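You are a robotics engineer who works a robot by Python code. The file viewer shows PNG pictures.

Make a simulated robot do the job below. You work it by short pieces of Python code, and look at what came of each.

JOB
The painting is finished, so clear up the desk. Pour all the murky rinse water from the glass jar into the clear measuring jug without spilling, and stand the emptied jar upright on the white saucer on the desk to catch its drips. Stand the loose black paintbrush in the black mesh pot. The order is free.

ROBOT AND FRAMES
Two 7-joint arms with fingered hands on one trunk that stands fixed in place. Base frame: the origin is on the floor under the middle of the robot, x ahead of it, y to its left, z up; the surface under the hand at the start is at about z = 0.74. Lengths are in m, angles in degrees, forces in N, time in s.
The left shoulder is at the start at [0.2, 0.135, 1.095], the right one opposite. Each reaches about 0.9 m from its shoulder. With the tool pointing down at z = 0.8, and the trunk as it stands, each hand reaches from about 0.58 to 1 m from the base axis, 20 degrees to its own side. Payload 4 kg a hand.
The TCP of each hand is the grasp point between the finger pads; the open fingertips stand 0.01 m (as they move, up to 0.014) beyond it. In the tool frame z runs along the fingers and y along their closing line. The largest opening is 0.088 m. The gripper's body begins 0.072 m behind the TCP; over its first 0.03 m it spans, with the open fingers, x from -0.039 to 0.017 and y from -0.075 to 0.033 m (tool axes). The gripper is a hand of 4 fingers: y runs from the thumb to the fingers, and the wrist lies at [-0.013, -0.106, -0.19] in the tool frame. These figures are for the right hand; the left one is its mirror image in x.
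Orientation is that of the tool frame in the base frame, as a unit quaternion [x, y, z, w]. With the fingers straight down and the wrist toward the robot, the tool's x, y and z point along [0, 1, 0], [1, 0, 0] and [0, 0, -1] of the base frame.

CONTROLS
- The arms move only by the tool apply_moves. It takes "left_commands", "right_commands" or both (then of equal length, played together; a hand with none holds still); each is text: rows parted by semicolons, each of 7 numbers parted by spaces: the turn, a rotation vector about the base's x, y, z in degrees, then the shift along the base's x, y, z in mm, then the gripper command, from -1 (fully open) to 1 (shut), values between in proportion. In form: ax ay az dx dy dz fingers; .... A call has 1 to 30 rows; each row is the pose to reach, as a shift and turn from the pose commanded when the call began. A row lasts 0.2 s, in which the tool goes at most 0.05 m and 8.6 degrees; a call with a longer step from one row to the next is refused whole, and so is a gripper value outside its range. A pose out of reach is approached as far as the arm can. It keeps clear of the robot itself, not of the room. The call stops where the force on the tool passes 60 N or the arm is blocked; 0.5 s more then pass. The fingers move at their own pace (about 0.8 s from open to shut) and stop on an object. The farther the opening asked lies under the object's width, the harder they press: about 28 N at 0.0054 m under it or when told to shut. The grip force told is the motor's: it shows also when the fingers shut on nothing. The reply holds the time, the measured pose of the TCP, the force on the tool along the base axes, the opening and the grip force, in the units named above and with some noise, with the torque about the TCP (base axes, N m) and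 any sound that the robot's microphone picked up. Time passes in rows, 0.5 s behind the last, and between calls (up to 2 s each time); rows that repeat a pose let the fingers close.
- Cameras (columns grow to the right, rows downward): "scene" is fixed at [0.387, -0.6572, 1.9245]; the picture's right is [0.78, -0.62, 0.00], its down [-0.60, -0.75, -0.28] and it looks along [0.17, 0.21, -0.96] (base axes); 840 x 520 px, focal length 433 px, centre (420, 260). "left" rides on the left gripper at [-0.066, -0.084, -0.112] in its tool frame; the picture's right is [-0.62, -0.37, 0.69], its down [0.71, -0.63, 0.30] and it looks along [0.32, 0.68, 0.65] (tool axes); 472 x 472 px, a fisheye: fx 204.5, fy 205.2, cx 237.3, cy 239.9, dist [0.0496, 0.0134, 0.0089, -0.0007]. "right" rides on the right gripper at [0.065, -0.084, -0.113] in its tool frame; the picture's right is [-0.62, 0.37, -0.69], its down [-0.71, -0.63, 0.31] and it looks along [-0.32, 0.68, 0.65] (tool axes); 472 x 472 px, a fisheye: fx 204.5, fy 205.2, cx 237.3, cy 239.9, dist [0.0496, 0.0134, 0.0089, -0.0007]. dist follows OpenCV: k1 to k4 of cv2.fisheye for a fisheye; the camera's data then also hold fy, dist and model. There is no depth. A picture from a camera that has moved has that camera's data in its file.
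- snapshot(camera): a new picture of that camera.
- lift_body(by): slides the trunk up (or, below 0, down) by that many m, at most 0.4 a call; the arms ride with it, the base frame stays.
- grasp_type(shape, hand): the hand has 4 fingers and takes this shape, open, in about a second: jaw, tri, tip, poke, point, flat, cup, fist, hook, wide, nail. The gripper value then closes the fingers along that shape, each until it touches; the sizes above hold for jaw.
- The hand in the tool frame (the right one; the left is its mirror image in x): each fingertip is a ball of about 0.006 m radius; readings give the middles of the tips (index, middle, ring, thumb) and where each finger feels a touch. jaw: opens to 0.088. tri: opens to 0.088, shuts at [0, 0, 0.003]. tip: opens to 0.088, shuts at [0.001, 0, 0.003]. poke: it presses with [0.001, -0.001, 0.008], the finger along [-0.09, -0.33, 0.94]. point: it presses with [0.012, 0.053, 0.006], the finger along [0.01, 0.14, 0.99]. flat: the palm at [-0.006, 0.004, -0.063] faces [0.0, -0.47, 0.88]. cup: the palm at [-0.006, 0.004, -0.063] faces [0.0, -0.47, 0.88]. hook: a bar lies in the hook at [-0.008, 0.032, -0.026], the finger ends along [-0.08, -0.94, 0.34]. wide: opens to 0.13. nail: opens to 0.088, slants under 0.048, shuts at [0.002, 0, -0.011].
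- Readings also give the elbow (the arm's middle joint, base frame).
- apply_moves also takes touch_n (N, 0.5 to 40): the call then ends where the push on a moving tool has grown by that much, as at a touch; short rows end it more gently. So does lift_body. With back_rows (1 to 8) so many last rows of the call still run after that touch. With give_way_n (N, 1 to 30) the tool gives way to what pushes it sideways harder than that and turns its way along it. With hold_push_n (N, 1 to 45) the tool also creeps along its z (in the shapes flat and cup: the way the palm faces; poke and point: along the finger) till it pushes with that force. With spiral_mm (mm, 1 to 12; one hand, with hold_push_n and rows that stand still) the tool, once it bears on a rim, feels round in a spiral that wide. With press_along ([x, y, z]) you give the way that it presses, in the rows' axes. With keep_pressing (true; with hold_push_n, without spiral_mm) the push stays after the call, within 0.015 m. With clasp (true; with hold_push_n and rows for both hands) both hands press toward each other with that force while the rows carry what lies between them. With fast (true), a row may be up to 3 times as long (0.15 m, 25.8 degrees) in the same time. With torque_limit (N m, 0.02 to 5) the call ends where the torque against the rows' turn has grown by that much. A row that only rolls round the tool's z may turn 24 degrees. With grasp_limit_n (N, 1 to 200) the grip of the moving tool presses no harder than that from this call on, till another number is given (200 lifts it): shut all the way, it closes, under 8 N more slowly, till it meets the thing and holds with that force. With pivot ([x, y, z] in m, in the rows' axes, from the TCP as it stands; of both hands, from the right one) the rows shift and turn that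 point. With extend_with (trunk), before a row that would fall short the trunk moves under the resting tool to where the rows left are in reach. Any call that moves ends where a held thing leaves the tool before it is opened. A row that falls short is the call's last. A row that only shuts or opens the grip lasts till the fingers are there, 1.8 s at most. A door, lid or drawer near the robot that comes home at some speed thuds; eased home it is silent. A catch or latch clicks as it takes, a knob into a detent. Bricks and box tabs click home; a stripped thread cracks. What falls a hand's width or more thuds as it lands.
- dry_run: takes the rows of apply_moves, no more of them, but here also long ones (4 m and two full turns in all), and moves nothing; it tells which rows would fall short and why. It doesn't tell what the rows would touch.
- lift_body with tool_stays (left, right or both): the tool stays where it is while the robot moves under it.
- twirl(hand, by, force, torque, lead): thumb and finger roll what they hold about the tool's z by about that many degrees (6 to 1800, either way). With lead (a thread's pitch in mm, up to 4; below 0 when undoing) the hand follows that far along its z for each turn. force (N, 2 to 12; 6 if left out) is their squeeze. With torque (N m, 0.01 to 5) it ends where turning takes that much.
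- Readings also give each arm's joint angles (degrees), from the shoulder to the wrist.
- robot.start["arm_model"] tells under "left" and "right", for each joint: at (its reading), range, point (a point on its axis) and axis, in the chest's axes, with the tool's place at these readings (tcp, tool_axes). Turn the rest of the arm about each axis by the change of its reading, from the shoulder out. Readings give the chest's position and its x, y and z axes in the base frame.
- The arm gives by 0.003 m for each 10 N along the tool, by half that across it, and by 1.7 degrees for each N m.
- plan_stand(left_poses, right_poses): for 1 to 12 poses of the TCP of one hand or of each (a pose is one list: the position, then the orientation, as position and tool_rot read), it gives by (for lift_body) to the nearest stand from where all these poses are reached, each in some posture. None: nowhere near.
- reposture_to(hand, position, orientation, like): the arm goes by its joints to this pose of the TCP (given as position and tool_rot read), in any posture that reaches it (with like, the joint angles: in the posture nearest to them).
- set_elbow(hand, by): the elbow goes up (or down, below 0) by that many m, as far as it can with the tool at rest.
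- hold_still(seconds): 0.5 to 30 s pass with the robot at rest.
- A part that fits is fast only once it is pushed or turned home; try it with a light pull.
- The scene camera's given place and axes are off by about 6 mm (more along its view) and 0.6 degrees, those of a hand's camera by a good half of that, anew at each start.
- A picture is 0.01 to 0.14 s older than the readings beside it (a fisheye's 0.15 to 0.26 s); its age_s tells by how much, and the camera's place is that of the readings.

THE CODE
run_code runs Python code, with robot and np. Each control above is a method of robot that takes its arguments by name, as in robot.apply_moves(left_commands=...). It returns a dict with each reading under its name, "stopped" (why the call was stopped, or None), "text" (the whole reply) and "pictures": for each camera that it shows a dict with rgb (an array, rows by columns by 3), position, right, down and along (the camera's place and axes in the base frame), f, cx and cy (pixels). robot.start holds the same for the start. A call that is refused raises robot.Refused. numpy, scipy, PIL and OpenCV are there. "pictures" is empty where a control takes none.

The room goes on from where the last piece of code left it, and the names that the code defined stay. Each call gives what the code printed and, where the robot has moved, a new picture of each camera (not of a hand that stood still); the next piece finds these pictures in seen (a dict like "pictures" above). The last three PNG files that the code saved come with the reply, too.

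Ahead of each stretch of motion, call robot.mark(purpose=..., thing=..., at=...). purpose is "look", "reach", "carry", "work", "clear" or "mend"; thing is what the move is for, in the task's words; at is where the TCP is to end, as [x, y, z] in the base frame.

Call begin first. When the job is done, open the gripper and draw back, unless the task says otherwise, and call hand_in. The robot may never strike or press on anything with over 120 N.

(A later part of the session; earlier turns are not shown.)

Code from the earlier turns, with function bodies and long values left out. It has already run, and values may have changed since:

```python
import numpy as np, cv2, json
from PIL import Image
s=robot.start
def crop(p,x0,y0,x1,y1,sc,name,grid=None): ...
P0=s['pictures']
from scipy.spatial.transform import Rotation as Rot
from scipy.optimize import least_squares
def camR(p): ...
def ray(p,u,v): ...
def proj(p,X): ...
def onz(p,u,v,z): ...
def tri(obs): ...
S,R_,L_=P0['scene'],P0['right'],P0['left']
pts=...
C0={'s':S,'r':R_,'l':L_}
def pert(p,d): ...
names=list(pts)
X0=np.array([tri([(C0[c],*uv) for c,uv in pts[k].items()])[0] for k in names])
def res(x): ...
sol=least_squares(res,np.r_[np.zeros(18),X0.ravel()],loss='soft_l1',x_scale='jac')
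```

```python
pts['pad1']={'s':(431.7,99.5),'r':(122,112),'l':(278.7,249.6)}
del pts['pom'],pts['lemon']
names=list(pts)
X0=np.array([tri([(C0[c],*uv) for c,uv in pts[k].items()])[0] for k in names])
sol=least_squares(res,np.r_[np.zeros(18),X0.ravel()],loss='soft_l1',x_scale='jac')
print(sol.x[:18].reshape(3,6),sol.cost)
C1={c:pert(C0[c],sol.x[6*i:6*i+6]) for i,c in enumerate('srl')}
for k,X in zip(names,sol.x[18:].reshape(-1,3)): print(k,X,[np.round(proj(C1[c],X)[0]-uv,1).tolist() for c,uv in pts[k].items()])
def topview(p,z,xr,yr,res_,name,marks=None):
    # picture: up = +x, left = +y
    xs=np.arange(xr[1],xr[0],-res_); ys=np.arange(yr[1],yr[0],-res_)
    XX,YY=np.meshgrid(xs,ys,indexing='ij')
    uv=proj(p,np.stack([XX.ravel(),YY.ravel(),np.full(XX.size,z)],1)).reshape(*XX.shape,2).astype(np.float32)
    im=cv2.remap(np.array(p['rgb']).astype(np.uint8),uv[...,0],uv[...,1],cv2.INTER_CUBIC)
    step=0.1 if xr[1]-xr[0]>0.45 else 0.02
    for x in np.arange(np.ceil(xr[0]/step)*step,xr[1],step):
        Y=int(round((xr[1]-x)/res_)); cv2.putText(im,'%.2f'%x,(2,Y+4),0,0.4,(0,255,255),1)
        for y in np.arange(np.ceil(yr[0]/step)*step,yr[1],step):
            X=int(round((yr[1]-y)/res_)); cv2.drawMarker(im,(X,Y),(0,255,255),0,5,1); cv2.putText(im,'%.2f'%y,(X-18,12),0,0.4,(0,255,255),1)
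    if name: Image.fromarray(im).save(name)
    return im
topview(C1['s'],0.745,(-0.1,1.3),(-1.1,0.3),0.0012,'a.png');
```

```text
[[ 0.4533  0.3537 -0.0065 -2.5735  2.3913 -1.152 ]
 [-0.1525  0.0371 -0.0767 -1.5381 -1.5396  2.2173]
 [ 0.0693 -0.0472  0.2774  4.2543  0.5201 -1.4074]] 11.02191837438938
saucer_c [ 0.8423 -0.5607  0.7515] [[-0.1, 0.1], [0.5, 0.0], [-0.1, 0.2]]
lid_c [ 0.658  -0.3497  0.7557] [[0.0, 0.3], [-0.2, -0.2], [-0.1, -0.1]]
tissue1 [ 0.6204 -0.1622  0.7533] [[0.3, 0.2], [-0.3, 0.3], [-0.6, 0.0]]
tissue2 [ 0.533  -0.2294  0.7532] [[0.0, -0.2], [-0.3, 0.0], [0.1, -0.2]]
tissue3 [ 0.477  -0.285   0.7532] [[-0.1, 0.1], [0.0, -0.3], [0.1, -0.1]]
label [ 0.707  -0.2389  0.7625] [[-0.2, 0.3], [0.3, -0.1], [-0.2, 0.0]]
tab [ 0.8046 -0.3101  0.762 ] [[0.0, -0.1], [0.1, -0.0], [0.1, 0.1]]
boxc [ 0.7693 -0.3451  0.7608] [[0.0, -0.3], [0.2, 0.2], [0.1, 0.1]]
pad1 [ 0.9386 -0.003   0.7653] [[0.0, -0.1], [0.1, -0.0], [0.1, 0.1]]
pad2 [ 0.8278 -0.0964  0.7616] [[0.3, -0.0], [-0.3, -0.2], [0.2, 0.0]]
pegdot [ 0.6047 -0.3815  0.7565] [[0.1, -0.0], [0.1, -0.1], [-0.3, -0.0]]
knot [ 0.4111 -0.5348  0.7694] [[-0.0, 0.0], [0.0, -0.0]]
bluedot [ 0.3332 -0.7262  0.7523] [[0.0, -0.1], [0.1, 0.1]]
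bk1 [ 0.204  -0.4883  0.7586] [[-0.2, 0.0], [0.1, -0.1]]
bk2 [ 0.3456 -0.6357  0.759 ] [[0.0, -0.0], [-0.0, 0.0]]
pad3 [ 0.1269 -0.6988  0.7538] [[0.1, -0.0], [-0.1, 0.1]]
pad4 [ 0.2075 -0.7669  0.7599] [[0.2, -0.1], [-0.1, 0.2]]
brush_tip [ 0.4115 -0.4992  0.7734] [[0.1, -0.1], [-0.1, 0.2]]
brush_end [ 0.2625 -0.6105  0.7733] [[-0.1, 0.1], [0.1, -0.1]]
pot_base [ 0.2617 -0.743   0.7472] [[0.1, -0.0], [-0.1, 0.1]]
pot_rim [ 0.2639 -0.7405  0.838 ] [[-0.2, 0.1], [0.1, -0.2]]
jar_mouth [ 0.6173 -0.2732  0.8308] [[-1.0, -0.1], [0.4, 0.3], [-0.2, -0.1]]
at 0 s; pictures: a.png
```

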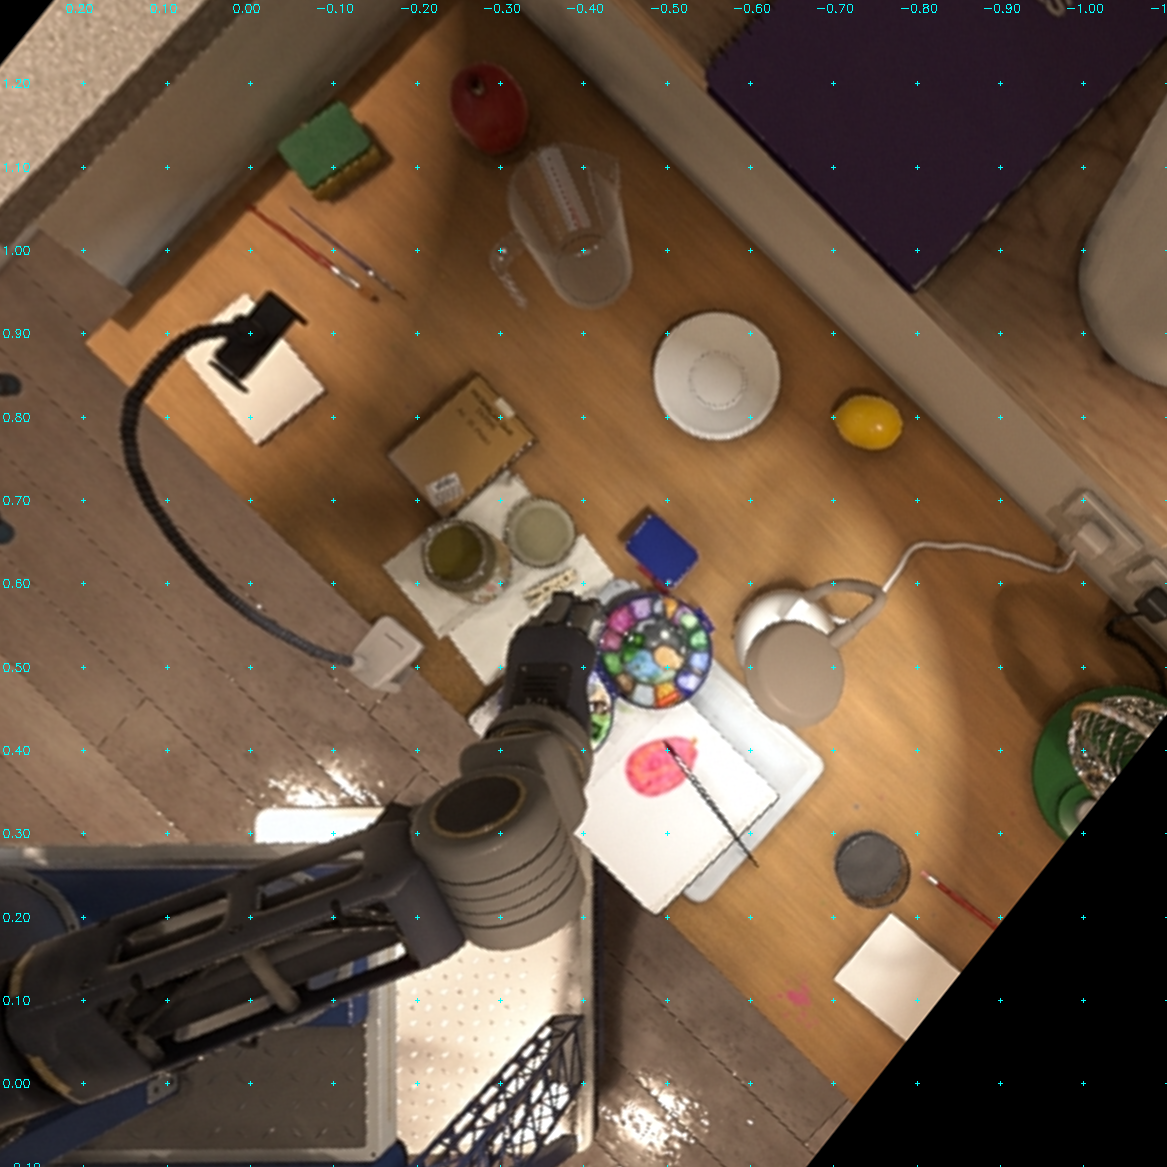

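```python
def circ(c,r,n=72,Rm=None):
    a=np.linspace(0,2*np.pi,n); P=np.stack([r*np.cos(a),r*np.sin(a),0*a],1)
    if Rm is not None: P=P@Rm.T
    return P+np.array(c)
def over(p,box,sc,curves,gain=1.0,grid=10):
    x0,y0,x1,y1=box
    im=np.clip(np.array(p['rgb'])[y0:y1,x0:x1].astype(float)*gain,0,255).astype(np.uint8)
    im=cv2.resize(im,None,fx=sc,fy=sc,interpolation=cv2.INTER_CUBIC)
    cols=[(255,0,0),(0,255,0),(0,128,255),(255,0,255),(255,255,0),(0,255,255)]
    for i,cv in enumerate(curves):
        uv=(proj(p,cv)-[x0,y0]+0.5)*sc
        for q in uv:
            if np.all(np.abs(q)<1e4): cv2.circle(im,(int(q[0]),int(q[1])),1,cols[i%6],-1)
    if grid:
        for x in range((x0//grid+1)*grid,x1,grid):
            X=int((x-x0+0.5)*sc); cv2.line(im,(X,0),(X,8),(0,255,255),1); cv2.putText(im,str(x),(X-12,20),0,0.4,(0,255,255),1)
        for y in range((y0//grid+1)*grid,y1,grid):
            Y=int((y-y0+0.5)*sc); cv2.line(im,(0,Y),(8,Y),(0,255,255),1); cv2.putText(im,str(y),(10,Y+4),0,0.4,(0,255,255),1)
    return im
def hcat(ims,name):
    h=max(i.shape[0] for i in ims)
    Image.fromarray(np.hstack([np.pad(i,((0,h-i.shape[0]),(0,4),(0,0))) for i in ims])).save(name)
jx,jy=0.6180,-0.2735
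cv_=[circ([jx,jy,0.833],0.033),circ([jx,jy,0.812],0.0395),circ([jx,jy,0.757],0.0385)]
hcat([over(C1['s'],(380,192,428,246),10,cv_),over(C1['r'],(78,174,126,228),10,cv_),over(C1['l'],(382,228,430,282),10,cv_)],'a.png')
print('jug base',tri([(C1['s'],528,188),(C1['r'],192,183),(C1['l'],349.5,162)]))
print('jug rim',tri([(C1['s'],540,163),(C1['r'],210,166),(C1['l'],335.5,137)]))
print('holder',tri([(C1['s'],421,108),(C1['r'],168,77),(C1['l'],309,166)]))
print('lamp head',tri([(C1['s'],454,358),(C1['r'],246,347)]))
print('lamp base',tri([(C1['s'],464,344),(C1['r'],170,313)]))
print('goose base',tri([(C1['s'],343,211),(C1['r'],37,191),(C1['l'],399,328)]))
print('clamp top',tri([(C1['s'],360,218),(C1['l'],404.5,308)]))
crop(P0['right'],20,20,220,220,5,'b.png',10)
```

```text
jug base (array([ 0.9716, -0.4095,  0.7626]), [[0.2, -1.6], [-0.8, 0.8], [0.3, -0.8]])
jug rim (array([ 0.9755, -0.4068,  0.8909]), [[-0.2, 0.5], [0.6, -0.1], [-0.1, 0.5]])
holder (array([ 0.7254, -0.2204,  1.1435]), [[0.1, 1.2], [2.7, -1.2], [0.5, 3.4]])
lamp head (array([ 0.4567, -0.6514,  1.1093]), [[-0.0, 0.1], [0.0, -0.1]])
lamp base (array([ 0.5293, -0.6391,  0.7763]), [[-0.1, 0.2], [0.0, -0.2]])
goose base (array([ 0.5016, -0.1415,  0.7816]), [[0.2, 0.5], [-0.4, -0.5], [-0.1, -0.3]])
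clamp top (array([ 0.5289, -0.1823,  0.7693]), [[0.1, -0.1], [0.1, 0.1]])
at 0 s; pictures: a.png, b.png
```

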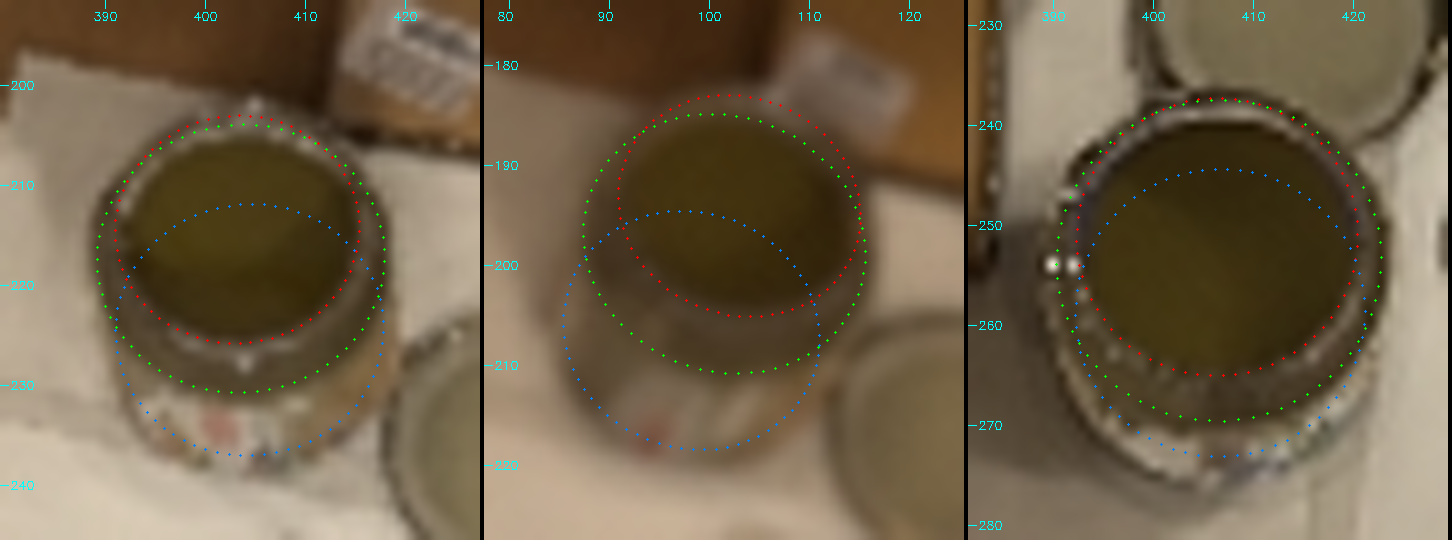

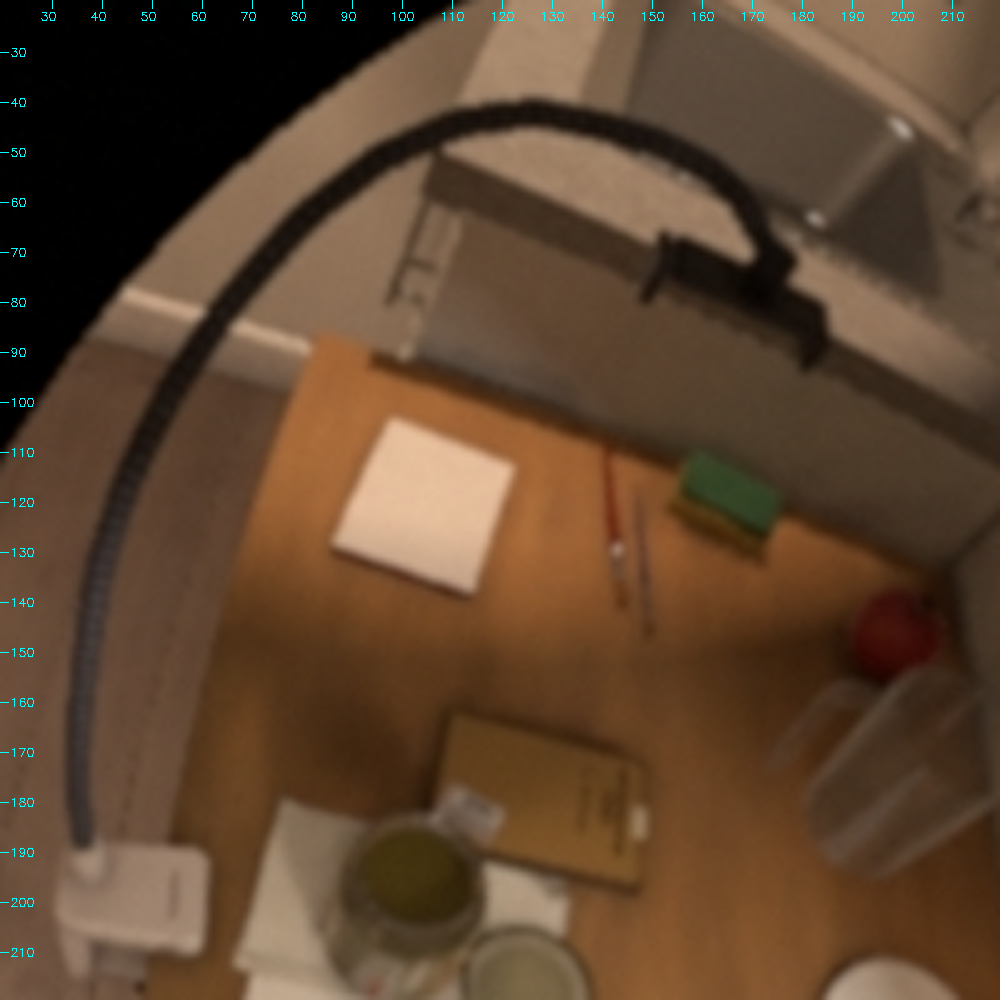

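```python
from scipy.interpolate import splprep, splev
def spl(pp,n=400):
    pp=np.array(pp,float); t,_=splprep(pp.T,s=0,k=min(3,len(pp)-1)); return np.array(splev(np.linspace(0,1,n),t)).T
gs=spl([(343,210),(337,195),(335,175),(336,155),(341,133),(350,113),(362,100),(378,93),(395,92.5),(410,97),(420,105)],24)
gl=spl([(399,328.5),(385,329),(368,324),(350,314),(330,299),(310,280),(295,258),(288,235),(287,210),(289,190),(295,175),(307,164)])
gr=spl([(37,190),(36,165),(40,130),(50,103),(64,80),(85,59),(105,46),(127,42),(150,47),(167,58),(174,73)])
goose=[]
for u,v in gs:
    best=None
    for z in np.arange(0.76,1.35,0.002):
        X=onz(C1['s'],u,v,z)
        e=np.min(np.linalg.norm(gl-proj(C1['l'],X),axis=1))**2+np.min(np.linalg.norm(gr-proj(C1['r'],X),axis=1))**2
        if best is None or e<best[0]: best=(e,X)
    goose.append(best[1]); print(np.round(best[0]**.5,1),best[1])
goose=np.array(goose)
print('holder ends',tri([(C1['s'],403.5,108),(C1['r'],153,69),(C1['l'],313,191)]),tri([(C1['s'],438.5,110),(C1['r'],183,85),(C1['l'],311,153)]))
crop(P0['right'],140,270,340,472,5,'a.png',10)
crop(P0['scene'],0,0,420,440,2.5,'b.png',20)
```

```text
1.0 [ 0.5039 -0.1376  0.782 ]
0.7 [ 0.5016 -0.1447  0.848 ]
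0.3 [ 0.5037 -0.1476  0.898 ]
0.5 [ 0.5114 -0.1369  0.916 ]
0.2 [ 0.5204 -0.1285  0.936 ]
0.7 [ 0.5293 -0.1236  0.96  ]
1.0 [ 0.5384 -0.1199  0.984 ]
1.0 [ 0.5477 -0.1178  1.008 ]
1.1 [ 0.5578 -0.116   1.03  ]
1.1 [ 0.5685 -0.1144  1.05  ]
0.8 [ 0.5794 -0.1142  1.07  ]
0.3 [ 0.5909 -0.1141  1.088 ]
0.7 [ 0.603  -0.1144  1.104 ]
0.5 [ 0.6165 -0.1142  1.116 ]
0.4 [ 0.6303 -0.1166  1.128 ]
1.1 [ 0.6439 -0.1222  1.14  ]
1.3 [ 0.6575 -0.1302  1.15  ]
0.6 [ 0.6698 -0.1416  1.16  ]
0.4 [ 0.6819 -0.1533  1.166 ]
0.4 [ 0.6928 -0.1662  1.17  ]
0.4 [ 0.7035 -0.1785  1.17  ]
0.4 [ 0.7119 -0.1927  1.17  ]
0.8 [ 0.7198 -0.205   1.164 ]
0.5 [ 0.7236 -0.2192  1.158 ]
holder ends (array([ 0.6964, -0.1971,  1.143 ]), [[-0.2, 1.5], [0.7, -0.3], [-1.6, 0.4]]) (array([ 0.7528, -0.243 ,  1.1373]), [[-0.4, 1.2], [0.9, -0.1], [-1.2, 0.6]])
at 0 s; pictures: a.png, b.png
```

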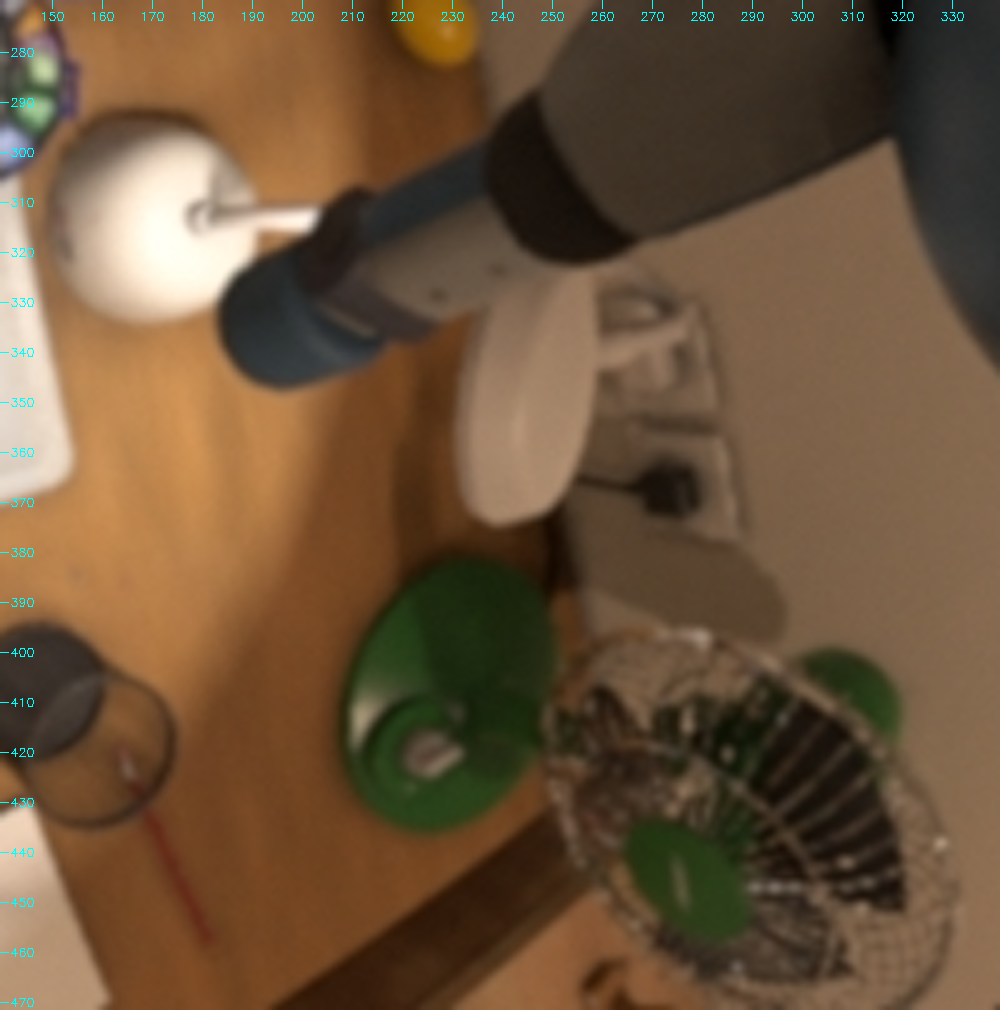

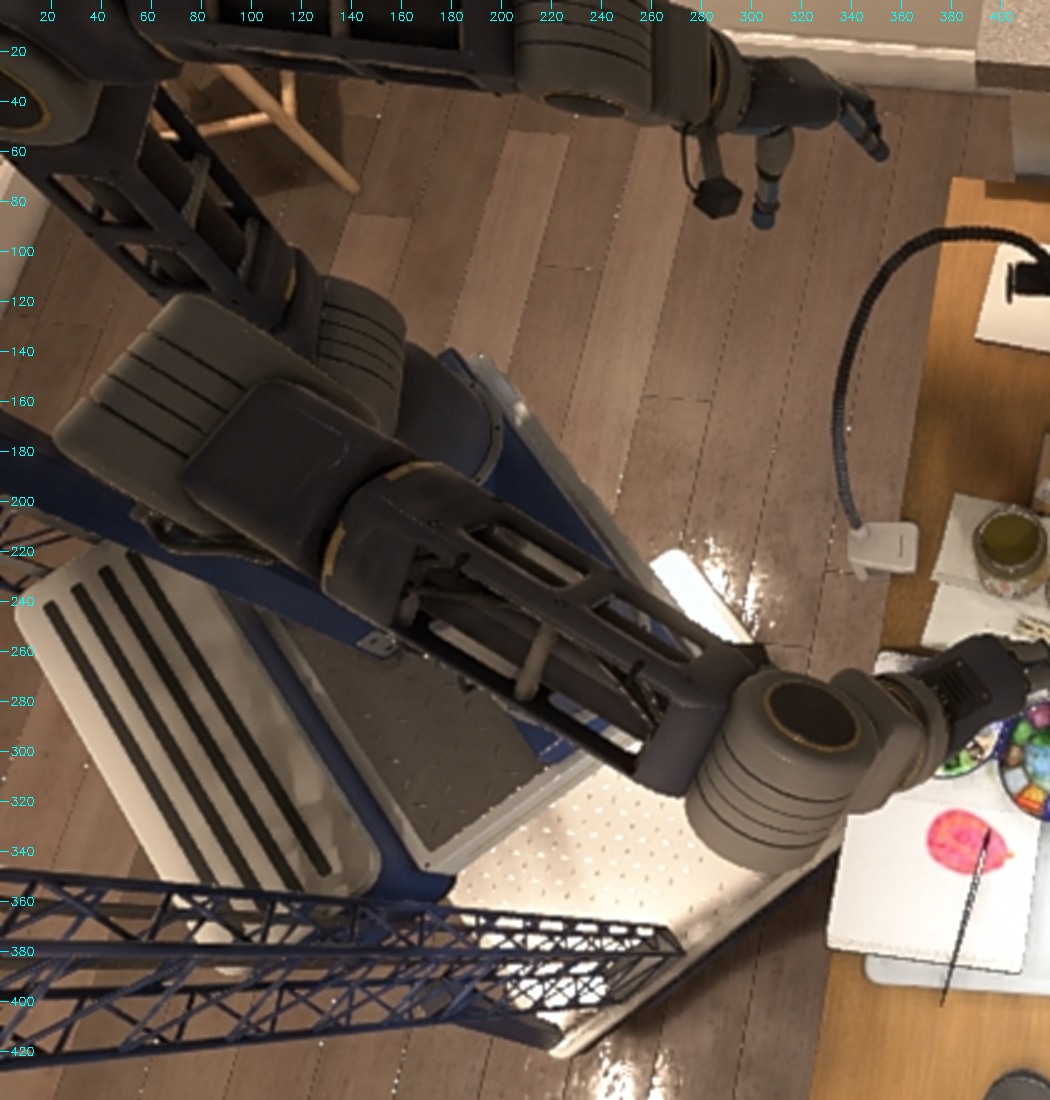

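```python
AM=s['arm_model']
def fk(q,hand='right',chest=None):
    m=AM[hand]; T=np.eye(4); P=[];A=[]
    for i in range(7):
        a=np.array(m['axis'][i],float); a/=np.linalg.norm(a); p=np.array(m['point'][i],float)
        P.append(T[:3,:3]@p+T[:3,3]); A.append(T[:3,:3]@a)
        Ri=Rot.from_rotvec(a*np.radians(q[i]-m['at'][i])).as_matrix(); Ti=np.eye(4); Ti[:3,:3]=Ri; Ti[:3,3]=p-Ri@p
        T=T@Ti
    c=np.array(CH if chest is None else chest)
    Rt=T[:3,:3]@np.array(m['tool_axes']).T
    return T[:3,:3]@np.array(m['tcp'])+T[:3,3]+c,Rt,np.array(P)+c,np.array(A)
CH=np.array(s['chest position'])
print(fk(s['right_joint angles'])[:2])
def ikstep(q,pos,Rm,hand='right',it=30,chest=None):
    q=np.array(q,float); rg=np.array(AM[hand]['range'])
    for _ in range(it):
        p,Rt,P,A=fk(q,hand,chest)
        e=np.r_[pos-p,0.3*Rot.from_matrix(Rm@Rt.T).as_rotvec()]
        if np.linalg.norm(e)<1e-4: break
        J=np.vstack([np.cross(A,p-P).T,0.3*A.T])
        dq=J.T@np.linalg.solve(J@J.T+1e-4*np.eye(6),e)
        q=np.clip(q+np.degrees(dq)*min(1,10/max(1e-9,np.abs(np.degrees(dq)).max())),rg[:,0]+2,rg[:,1]-2)
    return q,np.linalg.norm(e)
def Rdown(az_y):  # fingers down, tool y at this azimuth
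    a=np.radians(az_y); y=np.array([np.cos(a),np.sin(a),0]); z=np.array([0,0,-1.]); return np.stack([np.cross(y,z),y,z],1)
def Rside(az,pitch):  # tool z at azimuth az, pitched down, tool x up, y level
    a=np.radians(az); p=np.radians(pitch); z=np.array([np.cos(a)*np.cos(p),np.sin(a)*np.cos(p),-np.sin(p)]); y=np.array([np.sin(a),-np.cos(a),0]); return np.stack([np.cross(y,z),y,z],1)
def Rq(q): return Rot.from_quat(q).as_matrix()
def slerp(R0,R1,t): return Rot.from_rotvec(t*Rot.from_matrix(R1@R0.T).as_rotvec()).as_matrix()@R0
def ang(R0,R1): return np.degrees(Rot.from_matrix(R1@R0.T).magnitude())
cmd={'right':[np.array(s['right_position']),Rq(s['right_tool_rot']),-1.0],'left':[np.array(s['left_position']),Rq(s['left_tool_rot']),-1.0]}
def rows_of(poses,hand='right',base=None):
    p0,R0=(cmd[hand] if base is None else base)[:2]
    return '; '.join(' '.join('%.3f'%v for v in np.r_[np.degrees(Rot.from_matrix(Rm@R0.T).as_rotvec()),(np.array(p)-p0)*1000,g]) for p,Rm,g in poses)
def ease(n,ramp=0.3):
    t=(np.arange(n*20)+.5)/(n*20); v=np.sin(np.minimum(1,np.minimum(t,1-t)/ramp)*np.pi/2)**1.0; c=np.cumsum(v)/v.sum(); return c[19::20]
def bez(ctrl,t):
    c=np.array(ctrl,float)
    while len(c)>1: c=c[:-1]*(1-t)+c[1:]*t
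    return c[0]
def steps(poses,hand='right',base=None):
    pp=[cmd[hand] if base is None else base]+list(poses)
    return max(np.linalg.norm(np.array(a[0])-b[0]) for a,b in zip(pp,pp[1:])),max(ang(a[1],b[1]) for a,b in zip(pp,pp[1:]))
def sim(poses,q0,every=1,hand='right',chest=None,pr=True):
    q=q0; out=[]
    for i,(p,Rm,g) in enumerate(poses):
        q,e=ikstep(q,np.array(p),Rm,hand,chest=chest); P=fk(q,hand,chest)[2]; out.append((q,P))
        if pr and (i%every==every-1 or i==len(poses)-1): print(i,np.round(q),'err %.4f'%e,'elbow',np.round(P[3],2),'wrist',np.round(P[5],2))
    return out
bt=np.array([0.4115,-0.4992,0.772]); be=np.array([0.2625,-0.6105,0.772]); bd=(bt-be)/np.linalg.norm(bt-be)
baz=np.degrees(np.arctan2(bd[1],bd[0])); print(baz,np.linalg.norm(bt-be))
gp=be+bd*0.132
Rb=Rdown(baz-90)
pre=gp+[0,0,0.09]
p0,R0,_=cmd['right']
path1=[(bez([p0,[pre[0],pre[1]+0.03,1.05],pre],t),slerp(R0,Rb,t),-1+1.45*t) for t in ease(14)]
print(steps(path1))
o=sim(path1,s['right_joint angles'],3)
potp=np.array([0.263,-0.742,0.89])
path2=[(gp,Rb,1),(gp+[0,0,0.06],Rb,1)]+[(bez([gp+[0,0,0.06],gp+[-0.03,0,0.2],potp+[0,0,0.13]],t),slerp(Rb,Rside(-45,0),t),1) for t in ease(20)]+[(potp,Rside(-45,0),1)]
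o2=sim(path2,o[-1][0],3)
r=robot.dry_run(right_commands=rows_of(path1[2::3]+path2[:2]+path2[3::2]+path2[-1:]))
print(r)
```

```text
(array([ 0.4401, -0.491 ,  1.2318]), array([[-0.0007,  1.    ,  0.0016],
       [ 1.    ,  0.0007, -0.0006],
       [-0.0006,  0.0016, -1.    ]]))
36.7589908017589 0.18598034842423541
(np.float64(0.03463414732666215), np.float64(4.8632316682026095))
2 [ 76.   4.   4. 107.  39.  58. -83.] err 0.0000 elbow [ 0.22 -0.2   1.45] wrist [ 0.32 -0.49  1.37]
5 [ 78.   7.   3. 123.  51.  37. -91.] err 0.0000 elbow [ 0.22 -0.22  1.45] wrist [ 0.29 -0.48  1.27]
8 [  83.   18.    8.  132.   89.   20. -123.] err 0.0000 elbow [ 0.22 -0.28  1.43] wrist [ 0.28 -0.46  1.17]
11 [  70.   33.   -5.  135.  142.   27. -163.] err 0.0000 elbow [ 0.27 -0.35  1.38] wrist [ 0.29 -0.45  1.08]
13 [  67.   37.   -8.  134.  149.   31. -166.] err 0.0000 elbow [ 0.29 -0.36  1.36] wrist [ 0.29 -0.45  1.05]
2 [  66.   42.   -9.  134.  151.   36. -167.] err 0.0000 elbow [ 0.31 -0.38  1.34] wrist [ 0.29 -0.45  1.02]
5 [  74.   39.   -6.  137.  148.   44. -160.] err 0.0000 elbow [ 0.27 -0.38  1.35] wrist [ 0.26 -0.44  1.04]
8 [  85.   37.   -2.  140.  145.   56. -147.] err 0.0000 elbow [ 0.22 -0.38  1.36] wrist [ 0.22 -0.43  1.04]
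11 [  93.   38.    2.  140.  146.   67. -134.] err 0.0000 elbow [ 0.19 -0.39  1.35] wrist [ 0.19 -0.44  1.04]
14 [  99.   42.    7.  136.  152.   75. -120.] err 0.0000 elbow [ 0.16 -0.4   1.34] wrist [ 0.19 -0.46  1.02]
17 [ 102.   46.   13.  128.  162.   77. -108.] err 0.0000 elbow [ 0.15 -0.41  1.32] wrist [ 0.19 -0.49  1.01]
20 [ 119.   55.   36.  120.  162.   73. -116.] err 0.0267 elbow [ 0.07 -0.42  1.28] wrist [ 0.2  -0.53  1.01]
22 [ 119.   77.   33.  110.  156.   79. -121.] err 0.0001 elbow [ 0.05 -0.46  1.15] wrist [ 0.2  -0.53  0.88]
{'stopped': None, 'text': 'right hand would fall short: row 16 (row 16: joint 1, 5 at its end (1 is at the shoulder); short by 0.015 m and 4.0 degrees; another posture of the arm reaches the last pose; with extend_with the robot looks for a place from which the rows are in reach)\nright fingertips at the last pose, as now bent (base frame): [[0.229, -0.778, 0.897], [0.229, -0.779, 0.883], [0.227, -0.777, 0.869], [0.298, -0.707, 0.892]]', 'right hand would fall short': 'row 16 (row 16: joint 1, 5 at its end (1 is at the shoulder); short by 0.015 m and 4.0 degrees; another posture of the arm reaches the last pose; with extend_with the robot looks for a place from which the rows are in reach)', 'right fingertips at the last pose, as now bent (base frame)': [[0.229, -0.778, 0.897], [0.229, -0.779, 0.883], [0.227, -0.777, 0.869], [0.298, -0.707, 0.892]], 'pictures': {}}
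at 0 s; pictures: scene
```

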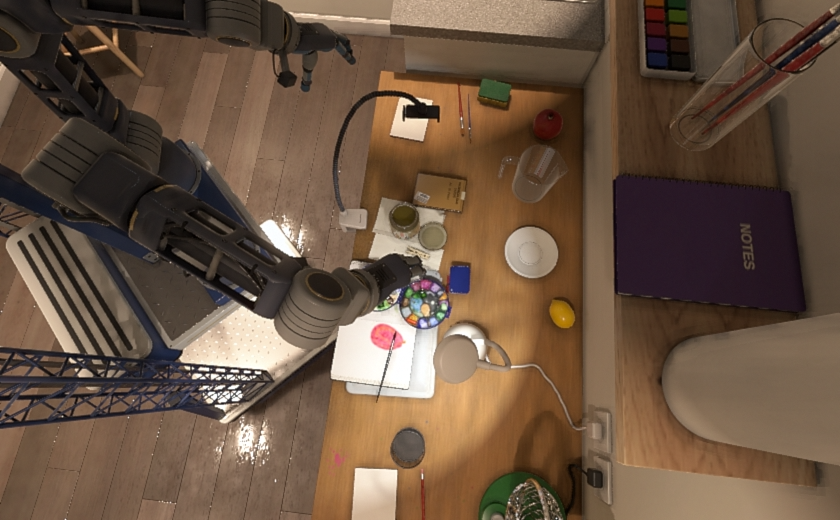

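```python
rg=np.array(AM['right']['range'])
def wristpos(p,Rm): return np.array(p)+Rm@np.array([-0.0126,-0.1061,-0.1897])
def ik_sw(p,Rm,sw,q0,chest=None):
    # elbow swivel sw: 0 = up, + = outward (to the right)
    c=np.array(CH if chest is None else chest); sh=c+np.array(AM['right']['point'][1]); w=wristpos(p,Rm); u=(w-sh)/np.linalg.norm(w-sh)
    up=np.array([0,0,1.])-u*u[2]; up/=np.linalg.norm(up); rt=np.cross(u,up); n=-np.sin(np.radians(sw))*up+np.cos(np.radians(sw))*rt; dd=np.cos(np.radians(sw))*up+np.sin(np.radians(sw))*rt
    def f(q):
        pp,Rt,P,A=fk(q,'right',c); e=P[3]-sh
        return np.r_[pp-p,0.3*Rot.from_matrix(Rm@Rt.T).as_rotvec(),0.1*np.arctan2(e@n,e@dd)]
    so=least_squares(f,np.clip(q0,rg[:,0]+1,rg[:,1]-1),bounds=(rg[:,0],rg[:,1]))
    return so.x,np.linalg.norm(so.fun)
def tiltR(R0,pour_az,th):  # top of the jar leans toward pour_az
    a=np.radians(pour_az); ax=np.array([-np.sin(a),np.cos(a),0]); return Rot.from_rotvec(ax*np.radians(th)).as_matrix()@R0
keys={'brush':(gp,Rb),'pot-45':(potp,Rside(-45,0)),'pot-30/20':(potp,Rside(-35,20)),'jar30/30':(np.array([0.618,-0.274,0.80]),Rside(30,30)),'jar15/35':(np.array([0.618,-0.274,0.80]),Rside(15,35)),
'jug0':(np.array([0.955,-0.465,0.93]),Rside(12,30)),'jug60':(np.array([0.955,-0.465,0.95]),tiltR(Rside(12,30),70,60)),'jug120':(np.array([0.96,-0.45,0.97]),tiltR(Rside(12,30),70,120)),'saucer':(np.array([0.842,-0.561,0.805]),Rside(5,30))}
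for k,(p,Rm) in keys.items():
    print(k,wristpos(p,Rm))
    for sw in (0,25,50,80):
        line=''
        for q0 in ([50,45,0,100,120,50,-120],[50,45,0,100,-30,-40,0]):
            q,e=ik_sw(p,Rm,sw,np.array(q0,float)); line+='  %s e%.3f'%(np.round(q).astype(int),e)
        print('  ',sw,line,np.round(fk(q)[2][3],2))
```

```text
brush [ 0.2947 -0.454   0.9617]
   0   [  68   53   -7  129  155   41 -172] e0.010  [ 73  53   0 130 -19 -40  -1] e0.000 [ 0.29 -0.43  1.28]
   25   [  77   53    0  127  148   36 -172] e0.045  [ 99  58  27 130   4 -36 -40] e0.000 [ 0.17 -0.46  1.26]
   50   [  88   54    8  124  141   31 -172] e0.080  [117  71  48 130  24 -42 -77] e0.000 [ 0.06 -0.46  1.19]
   80   [ 104   58   22  119  130   19 -172] e0.119  [124  86  60 129  32 -53 -97] e0.025 [ 0.02 -0.45  1.1 ]
pot-45 [ 0.2039 -0.5328  0.8774]
   0   [ 98  69   7 109 164  86 -96] e0.024  [ 89  68   0 110  -7 -88  90] e0.000 [ 0.2  -0.48  1.2 ]
   25   [ 109   72   23  110  161   83 -111] e0.000  [109  72  23 110 -19 -83  69] e0.000 [ 0.1  -0.47  1.17]
   50   [ 124   81   40  109  153   76 -128] e0.006  [124  81  40 109 -27 -76  52] e0.006 [ 0.02 -0.45  1.12]
   80   [ 124   86   42  106  151   77 -131] e0.054  [124  86  42 106 -29 -77  49] e0.054 [ 0.02 -0.45  1.09]
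pot-30/20 [ 0.1743 -0.5504  0.943 ]
   0   [ 93  59   0 112 159  65 -99] e0.000  [ 93  59   0 112 -21 -65  81] e0.000 [ 0.18 -0.46  1.25]
   25   [ 115   63   26  112  158   57 -122] e0.000  [115  63  26 112 -22 -57  58] e0.000 [ 0.07 -0.45  1.23]
   50   [ 124   69   38  111  158   54 -134] e0.022  [124  69  38 111 -22 -54  46] e0.022 [ 0.02 -0.44  1.19]
   80   [ 124   74   39  109  157   56 -137] e0.071  [124  74  39 109 -23 -56  43] e0.071 [ 0.02 -0.44  1.17]
jar30/30 [ 0.4172 -0.2674  0.8839]
   0   [  31   69    0  135  162   89 -117] e0.000  [ 31  69   0 135 -18 -89  63] e0.000 [ 0.5  -0.32  1.19]
   25   [  54   73   20  135  157   80 -140] e0.000  [ 54  73  20 135 -23 -80  40] e0.000 [ 0.42 -0.42  1.17]
   50   [  74   83   36  135  156   70 -162] e0.000  [ 74  83  36 135 -24 -70  18] e0.000 [ 0.32 -0.48  1.11]
   80   [  84   92   42  134  152   63 -172] e0.029  [ 93 101  50 135 -20 -59 -12] e0.000 [ 0.21 -0.49  1.  ]
jar15/35 [ 0.4335 -0.2136  0.8985]
   0   [  28   66   -6  137  164   85 -109] e0.068  [ 18  67   0 138   8 -87  71] e0.000 [ 0.53 -0.24  1.2 ]
   25   [  51   73   17  137  164   88 -135] e0.053  [ 42  71  20 138   3 -89  47] e0.000 [ 0.47 -0.36  1.18]
   50   [  67   85   34  137  164   88 -159] e0.036  [ 62  81  37 138  -3 -89  23] e0.000 [ 0.39 -0.44  1.12]
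   80   [  76   94   42  137  164   87 -172] e0.029  [ 80 100  51 138  -9 -86  -6] e0.000 [ 0.29 -0.48  1.01]
jug0 [ 0.7661 -0.3967  1.0139]
   0   [ 22  71 -10  56 164  13 -83] e0.020  [ 25  70   0  59  15 -16  59] e0.000 [ 0.52 -0.28  1.19]
   25   [ 31  73   6  53 164  11 -99] e0.039  [ 37  72  26  59  30 -21  20] e0.000 [ 0.49 -0.33  1.17]
   50   [  38   78   23   48  164   10 -115] e0.056  [ 46  80  50  59  33 -28  -7] e0.000 [ 0.47 -0.37  1.14]
   80   [ 27  92  18  14 126 -11 -72] e0.056  [ 52  92  78  59  29 -36 -32] e0.000 [ 0.45 -0.4   1.08]
jug60 [ 0.791  -0.3282  0.9923]
   0   [ 18  72   0  58  41 -43 -18] e0.000  [ 18  72   0  58  41 -43 -18] e0.000 [ 0.54 -0.25  1.17]
   25   [ 12  97 -69  12 145 -23 -59] e0.052  [ 30  75  26  58  29 -51 -32] e0.000 [ 0.52 -0.3   1.16]
   50   [  37   79   21   49  164   33 -172] e0.124  [ 39  82  50  58  16 -56 -47] e0.000 [ 0.5  -0.34  1.12]
   80   [  30   93   22   13  164   11 -172] e0.123  [ 45  94  77  58   0 -58 -65] e0.000 [ 0.48 -0.36  1.06]
jug120 [ 0.7962 -0.3128  0.9284]
   0   [  11  107 -107   11  137  -38  -73] e0.037  [ 17  81   0  52  21 -64 -61] e0.000 [ 0.55 -0.24  1.12]
   25   [ 11 104 -77  12 103 -39 -68] e0.038  [ 27  83  24  52   4 -67 -73] e0.000 [ 0.53 -0.28  1.11]
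   50   [  23   93  -37    2  164    2 -172] e0.162  [ 35  89  48  52 -13 -66 -86] e0.000 [ 0.51 -0.32  1.08]
   80   [  25   95  -36    2  164   10 -172] e0.163  [  41  100   75   52  -33  -61 -100] e0.000 [ 0.49 -0.34  1.03]
saucer [ 0.6628 -0.4702  0.8889]
   0   [ 34  79  -8  64 164  30 -88] e0.029  [ 36  78   0  67   0 -32  71] e0.000 [ 0.49 -0.35  1.13]
   25   [  46   81   14   63  164   29 -111] e0.034  [ 49  81  24  67   3 -33  43] e0.000 [ 0.45 -0.4   1.12]
   50   [  57   88   35   63  164   29 -135] e0.039  [ 59  89  46  67   5 -34  17] e0.000 [ 0.41 -0.43  1.08]
   80   [  66  100   60   63  164   30 -165] e0.044  [ 68 102  71  67   6 -36 -14] e0.000 [ 0.37 -0.45  1.01]
at 0 s; pictures: none, as the robot has not moved
```

```python
def dens(P,step=0.01):
    P=np.array(P,float); o=[]
    for a,b in zip(P,P[1:]):
        n=max(1,int(np.linalg.norm(b-a)/step)); o+=[a+(b-a)*t for t in np.arange(n)/n]
    return np.array(o+[P[-1]])
lampneck=[tri([(C1['s'],477,363),(C1['r'],259,343)])[0],tri([(C1['s'],506,367),(C1['r'],277,334)])[0]]
print(lampneck)
OBS={'goose':(dens(goose),0.008),'holder':(dens([[0.694,-0.195,1.133],[0.755,-0.245,1.130]]),0.022),
'lamphead':(circ([0.457,-0.651,1.105],0.032,12),0.018),'lampneck':(dens([[0.49,-0.68,1.12],[0.535,-0.73,1.13],[0.56,-0.70,1.0],[0.555,-0.665,0.8]]),0.02),
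'lampbase':(np.array([[0.529,-0.639,0.765]]),0.06),'clamp':(dens([[0.495,-0.14,0.76],[0.53,-0.185,0.755]]),0.035)}
def body(q,chest=None):
    p,Rm,P,A=fk(q,'right',chest); T=lambda v:p+Rm@np.array(v)
    parts={'upper':(dens([P[1],P[3]]),0.06),'elbow':(dens([P[3]-A[3]*0.04,P[3]+A[3]*0.04]),0.06),'fore':(dens([P[3],P[5]]),0.05),'wrist':(dens([P[5]-A[5]*0.025,P[5]+A[5]*0.025]),0.055),
    'flange':(dens([P[5],P[5]+(T([-0.0126,-0.05,-0.115])-P[5])]),0.042),'hand':(dens([T([-0.01,-0.045,-0.108]),T([-0.01,0.01,-0.065])]),0.03),
    'fing':(np.vstack([dens([T([-0.01,0.02,-0.06]),T([-0.01,0.05,0])]),dens([T([0,-0.04,-0.06]),T([0,-0.05,0])])]),0.02),'cam':(np.array([T([0.065,-0.084,-0.113])]),0.025)}
    return parts
def clear(qs,obs=None,chest=None,show=4):
    obs=OBS if obs is None else obs; best={}
    for i,q in enumerate(qs):
        for k,(A,ra) in body(q,chest).items():
            for o,(B,rb) in obs.items():
                d=np.min(np.linalg.norm(A[:,None]-B[None],axis=2))-ra-rb
                if o not in best or d<best[o][0]: best[o]=(round(float(d),3),k,i)
            if k in('wrist','flange','fore','cam','elbow','hand'):
                d=A[:,2].min()-ra-0.752
                if 'desk' not in best or d<best['desk'][0]: best['desk']=(round(float(d),3),k,i)
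    print(sorted(best.items(),key=lambda kv:kv[1][0])[:show])
qs0=np.array(s['right_joint angles'])
pre=gp+[0,0,0.075]
for sw in (0,10,20):
    qpre,e=ik_sw(pre,Rb,sw,np.array([75,45,0,130,-20,-35,0.]))
    qq=[qs0+(qpre-qs0)*t for t in np.linspace(0,1,11)]
    print(sw,qpre,e); clear(qq)
    if sw==10:
        for q in qq: print(fk(q)[0],fk(q)[1][:,2])
```

```text
[array([ 0.4832, -0.6855,  1.1003]), array([ 0.5209, -0.7238,  1.102 ])]
0 [ 73.3241  39.5749  -0.0838 133.7292 -23.9122 -30.7609   4.5341] 2.534122857033663e-10
[('lamphead', (0.004, 'fing', 3)), ('lampneck', (0.077, 'fing', 2)), ('lampbase', (0.093, 'fing', 10)), ('desk', (0.13, 'hand', 10))]
10 [ 86.7213  40.7211  15.1136 133.7255 -10.4221 -27.8959 -14.2086] 1.0680357853408429e-10
[('lamphead', (0.005, 'fing', 3)), ('lampneck', (0.076, 'fing', 3)), ('lampbase', (0.093, 'fing', 10)), ('desk', (0.13, 'hand', 10))]
[ 0.4401 -0.491   1.2318] [ 0.0016 -0.0006 -1.    ]
[ 0.4271 -0.5192  1.1787] [-0.078   0.0277 -0.9966]
[ 0.4115 -0.5413  1.1274] [-0.1439  0.0502 -0.9883]
[ 0.3951 -0.5576  1.0788] [-0.195   0.0642 -0.9787]
[ 0.3796 -0.5686  1.0335] [-0.2301  0.0687 -0.9707]
[ 0.3665 -0.5745  0.9917] [-0.2477  0.0641 -0.9667]
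[ 0.357  -0.5755  0.9538] [-0.2458  0.0519 -0.9679]
[ 0.3522 -0.5717  0.9198] [-0.2219  0.0354 -0.9744]
[ 0.3525 -0.5631  0.8903] [-0.1739  0.0183 -0.9846]
[ 0.358  -0.5497  0.8657] [-0.1     0.0052 -0.995 ]
[ 0.3683 -0.5315  0.847 ] [-0. -0. -1.]
20 [ 98.7034  43.9999  28.9222 133.7224   5.0553 -27.438  -34.9   ] 1.0323228792014717e-11
[('lamphead', (0.003, 'fing', 3)), ('lampneck', (0.073, 'fing', 3)), ('lampbase', (0.093, 'fing', 10)), ('desk', (0.13, 'hand', 10))]
at 0 s; pictures: none, as the robot has not moved
```

```python
for pre_,Rp in [(np.array([0.355,-0.50,0.87]),Rb),(np.array([0.35,-0.48,0.88]),Rb),(np.array([0.36,-0.47,0.88]),Rb),(np.array([0.36,-0.50,0.86]),Rot.from_rotvec(bd*np.radians(-15)).as_matrix()@Rb),(np.array([0.36,-0.50,0.86]),Rot.from_rotvec(bd*np.radians(15)).as_matrix()@Rb)]:
    qpre,e=ik_sw(pre_,Rp,5,np.array([75,45,0,130,-20,-35,0.]))
    qq=[qs0+(qpre-qs0)*t for t in np.linspace(0,1,21)]
    print(pre_,Rp[:,2],np.round(qpre),round(e,4)); clear(qq,show=2)
# two-step: rows first
for mid in ([0.385,-0.485,1.06],[0.37,-0.48,1.0]):
    Rm=slerp(R0,Rb,0.3)
    pth=[(p0+(np.array(mid)-p0)*t,slerp(R0,Rm,t),0) for t in ease(8)]
    o=sim(pth,qs0,8)
    qpre,e=ik_sw(pre,Rb,5,np.array([75,45,0,130,-20,-35,0.]))
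    qq=[a[0] for a in o]+[o[-1][0]+(qpre-o[-1][0])*t for t in np.linspace(0,1,11)]
    clear(qq,show=2)
    print(np.array([fk(q)[0] for q in qq[8::2]]))
```

```text
[ 0.355 -0.5    0.87 ] [ 0.  0. -1.] [ 82.  34.   9. 141. -17. -30.  -5.] 0.0
[('lamphead', (0.013, 'fing', 5)), ('lampneck', (0.084, 'fing', 5))]
[ 0.35 -0.48  0.88] [ 0.  0. -1.] [ 83.  31.  10. 145. -16. -31.  -6.] 0.0
[('lamphead', (0.018, 'fing', 5)), ('lampneck', (0.088, 'fing', 5))]
[ 0.36 -0.47  0.88] [ 0.  0. -1.] [ 80.  31.  10. 146. -13. -32.  -7.] 0.0
[('lamphead', (0.019, 'fing', 5)), ('lampneck', (0.089, 'fing', 5))]
[ 0.36 -0.5   0.86] [ 0.1549 -0.2074 -0.9659] [ 83.  43.   7. 147. -19. -58.  -9.] 0.0
[('lamphead', (0.001, 'fing', 4)), ('lampneck', (0.071, 'fing', 4))]
[ 0.36 -0.5   0.86] [-0.1549  0.2074 -0.9659] [ 78.  35.   9. 131. -15.  -7.  -3.] 0.0
[('lamphead', (0.021, 'fing', 6)), ('lampneck', (0.091, 'fing', 6))]
7 [  79.    8.    3.  126.   55.   39. -102.] err 0.0000 elbow [ 0.22 -0.22  1.45] wrist [ 0.28 -0.47  1.25]
[('lamphead', (0.076, 'fing', 5)), ('lampbase', (0.093, 'fing', 18))]
[[ 0.385  -0.485   1.06  ]
 [ 0.3444 -0.4977  0.997 ]
 [ 0.3171 -0.514   0.9482]
 [ 0.3109 -0.5307  0.9081]
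 [ 0.3289 -0.5397  0.8739]
 [ 0.3683 -0.5315  0.847 ]]
7 [  82.   14.    4.  132.   67.   34. -120.] err 0.0000 elbow [ 0.22 -0.26  1.44] wrist [ 0.26 -0.46  1.19]
[('lamphead', (0.08, 'fing', 3)), ('lampbase', (0.093, 'fing', 18))]
[[ 0.37   -0.48    1.    ]
 [ 0.3289 -0.4781  0.9492]
 [ 0.3015 -0.4911  0.9128]
 [ 0.2974 -0.5125  0.8848]
 [ 0.3208 -0.5305  0.8624]
 [ 0.3683 -0.5315  0.847 ]]
at 0 s; pictures: none, as the robot has not moved
```

```python
LOG=[]; PICS=[]
def show(r,hand='right',full=False):
    global last
    last=r; LOG.append(r)
    for k,p in r.get('pictures',{}).items(): PICS.append((k,p,r.get('t')))
    if full: print(r['text']); return
    print('t',r.get('t'),'stopped',r['stopped'])
    for k in r:
        if (k.startswith(hand) or k in('chest position','sound','sounds') or not(k.startswith('left') or k.startswith('right') or k in('text','pictures','t','stopped','chest axes','trunk travel left (down, up)'))): print('  ',k,r[k])
def sync(r,hand='right'):
    cmd[hand][0]=np.array(r[hand+'_position']); cmd[hand][1]=Rq(r[hand+'_tool_rot'])
def go(poses,hand='right',quiet=False,**kw):
    r=robot.apply_moves(**{hand+'_commands':rows_of(poses,hand)},**kw)
    cmd[hand]=[np.array(poses[-1][0],float),poses[-1][1],poses[-1][2]]
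    if r['stopped'] or kw.get('hold_push_n'): sync(r,hand)
    if quiet:
        global last
        last=r; LOG.append(r)
    else: show(r,hand)
    return r
robot.mark(purpose='reach',thing='black paintbrush',at=[float(v) for v in gp])
r=robot.grasp_type(shape='nail',hand='right')
mid=np.array([0.395,-0.487,1.08]); Rm=slerp(R0,Rb,0.25)
pth=[(p0+(mid-p0)*t,slerp(R0,Rm,t),-1+1.4*t) for t in ease(6,0.25)]
print(steps(pth))
r=go(pth)
CH=np.array(r['chest position'])
qn=np.array(r['right_joint angles'])
qpre,e=ik_sw(pre,Rb,5,np.array([75,45,0,130,-20,-35,0.]))
qq=[qn+(qpre-qn)*t for t in np.linspace(0,1,15)]
dmin=min(np.min(np.linalg.norm(A[:,None]-OBS['lamphead'][0][None],axis=2))-ra-0.018 for q in qq for A,ra in body(q).values())
print('lamp clearance',dmin)
if dmin>0.04 and not r['stopped']:
    r=robot.reposture_to(hand='right',position=[float(v) for v in pre],orientation=[float(v) for v in Rot.from_matrix(Rb).as_quat()],like=[float(v) for v in qpre])
    show(r,full=True); cmd['right']=[pre.copy(),Rb,0.4]
```

```text
(np.float64(0.03174199150828187), np.float64(2.710808716346757))
t 2.6 stopped None
   right_position [0.3948, -0.4863, 1.0799]
   right_tool_rot [0.783, 0.621, 0.001, -0.002]
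   right_wrist_force [-0.2, 1.0, -0.5]
   right_moment [0.03, 0.03, 0.03]
   right_opening 0.0288
   right_finger_force 10.9
   right_shape nail
   right_fingertips [[0.0015, 0.0178, -0.0108], [-0.007, -0.0033, -0.0399], [-0.0205, -0.0061, -0.0471], [0.0005, -0.0202, -0.0118]]
   right_joint angles [77.0, 7.4, 1.6, 122.6, 50.5, 43.4, -98.1]
   right_elbow [0.22, -0.2137, 1.4487]
   right joints allow a turn about the tool's z of [30.0, -170.0]
   chest position [0.201, -0.0013, 1.095]
lamp clearance 0.07621036462873589
t: 5.8
left_position: [0.595, -0.1093, 1.2494]
left_tool_rot: [0.708, 0.707, -0.001, -0.001]
left_wrist_force: [-0.3, -0.6, -0.5]
left_moment: [0.02, 0.01, -0.02]
left_opening: 0.0876
left_finger_force: 0.0
left_shape: jaw
left_fingertips: [[-0.0047, 0.0484, 0.0025], [0.0089, 0.0494, 0.0029], [0.0235, 0.0495, -0.0002], [0.0003, -0.0498, 0.0014]]
left_joint angles: [-34.9, 1.9, 3.9, 97.2, -27.9, 53.9, 50.0]
left_elbow: [0.2406, 0.1036, 1.4525]
right_position: [0.3678, -0.5314, 0.8476]
right_tool_rot: [0.949, 0.315, -0.001, 0.0]
right_wrist_force: [-0.4, -0.6, 0.1]
right_moment: [0.03, 0.01, 0.02]
right_opening: 0.0268
right_finger_force: 0.1
right_shape: nail
right_fingertips: [[0.0012, 0.0202, -0.0107], [-0.007, -0.0033, -0.0399], [-0.0207, -0.0061, -0.0456], [0.0005, -0.0202, -0.0112]]
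right_joint angles: [81.4, 39.6, 8.8, 133.8, -16.8, -28.6, -5.7]
right_elbow: [0.2447, -0.3859, 1.3481]
trunk travel left (down, up): [-0.55, 0.22]
chest position: [0.201, -0.0015, 1.095]
chest axes: [[1.0, 0.0, -0.0011], [0.0, 1.0, 0.0005], [0.0011, -0.0005, 1.0]]
at 6 s; pictures: scene, right
```

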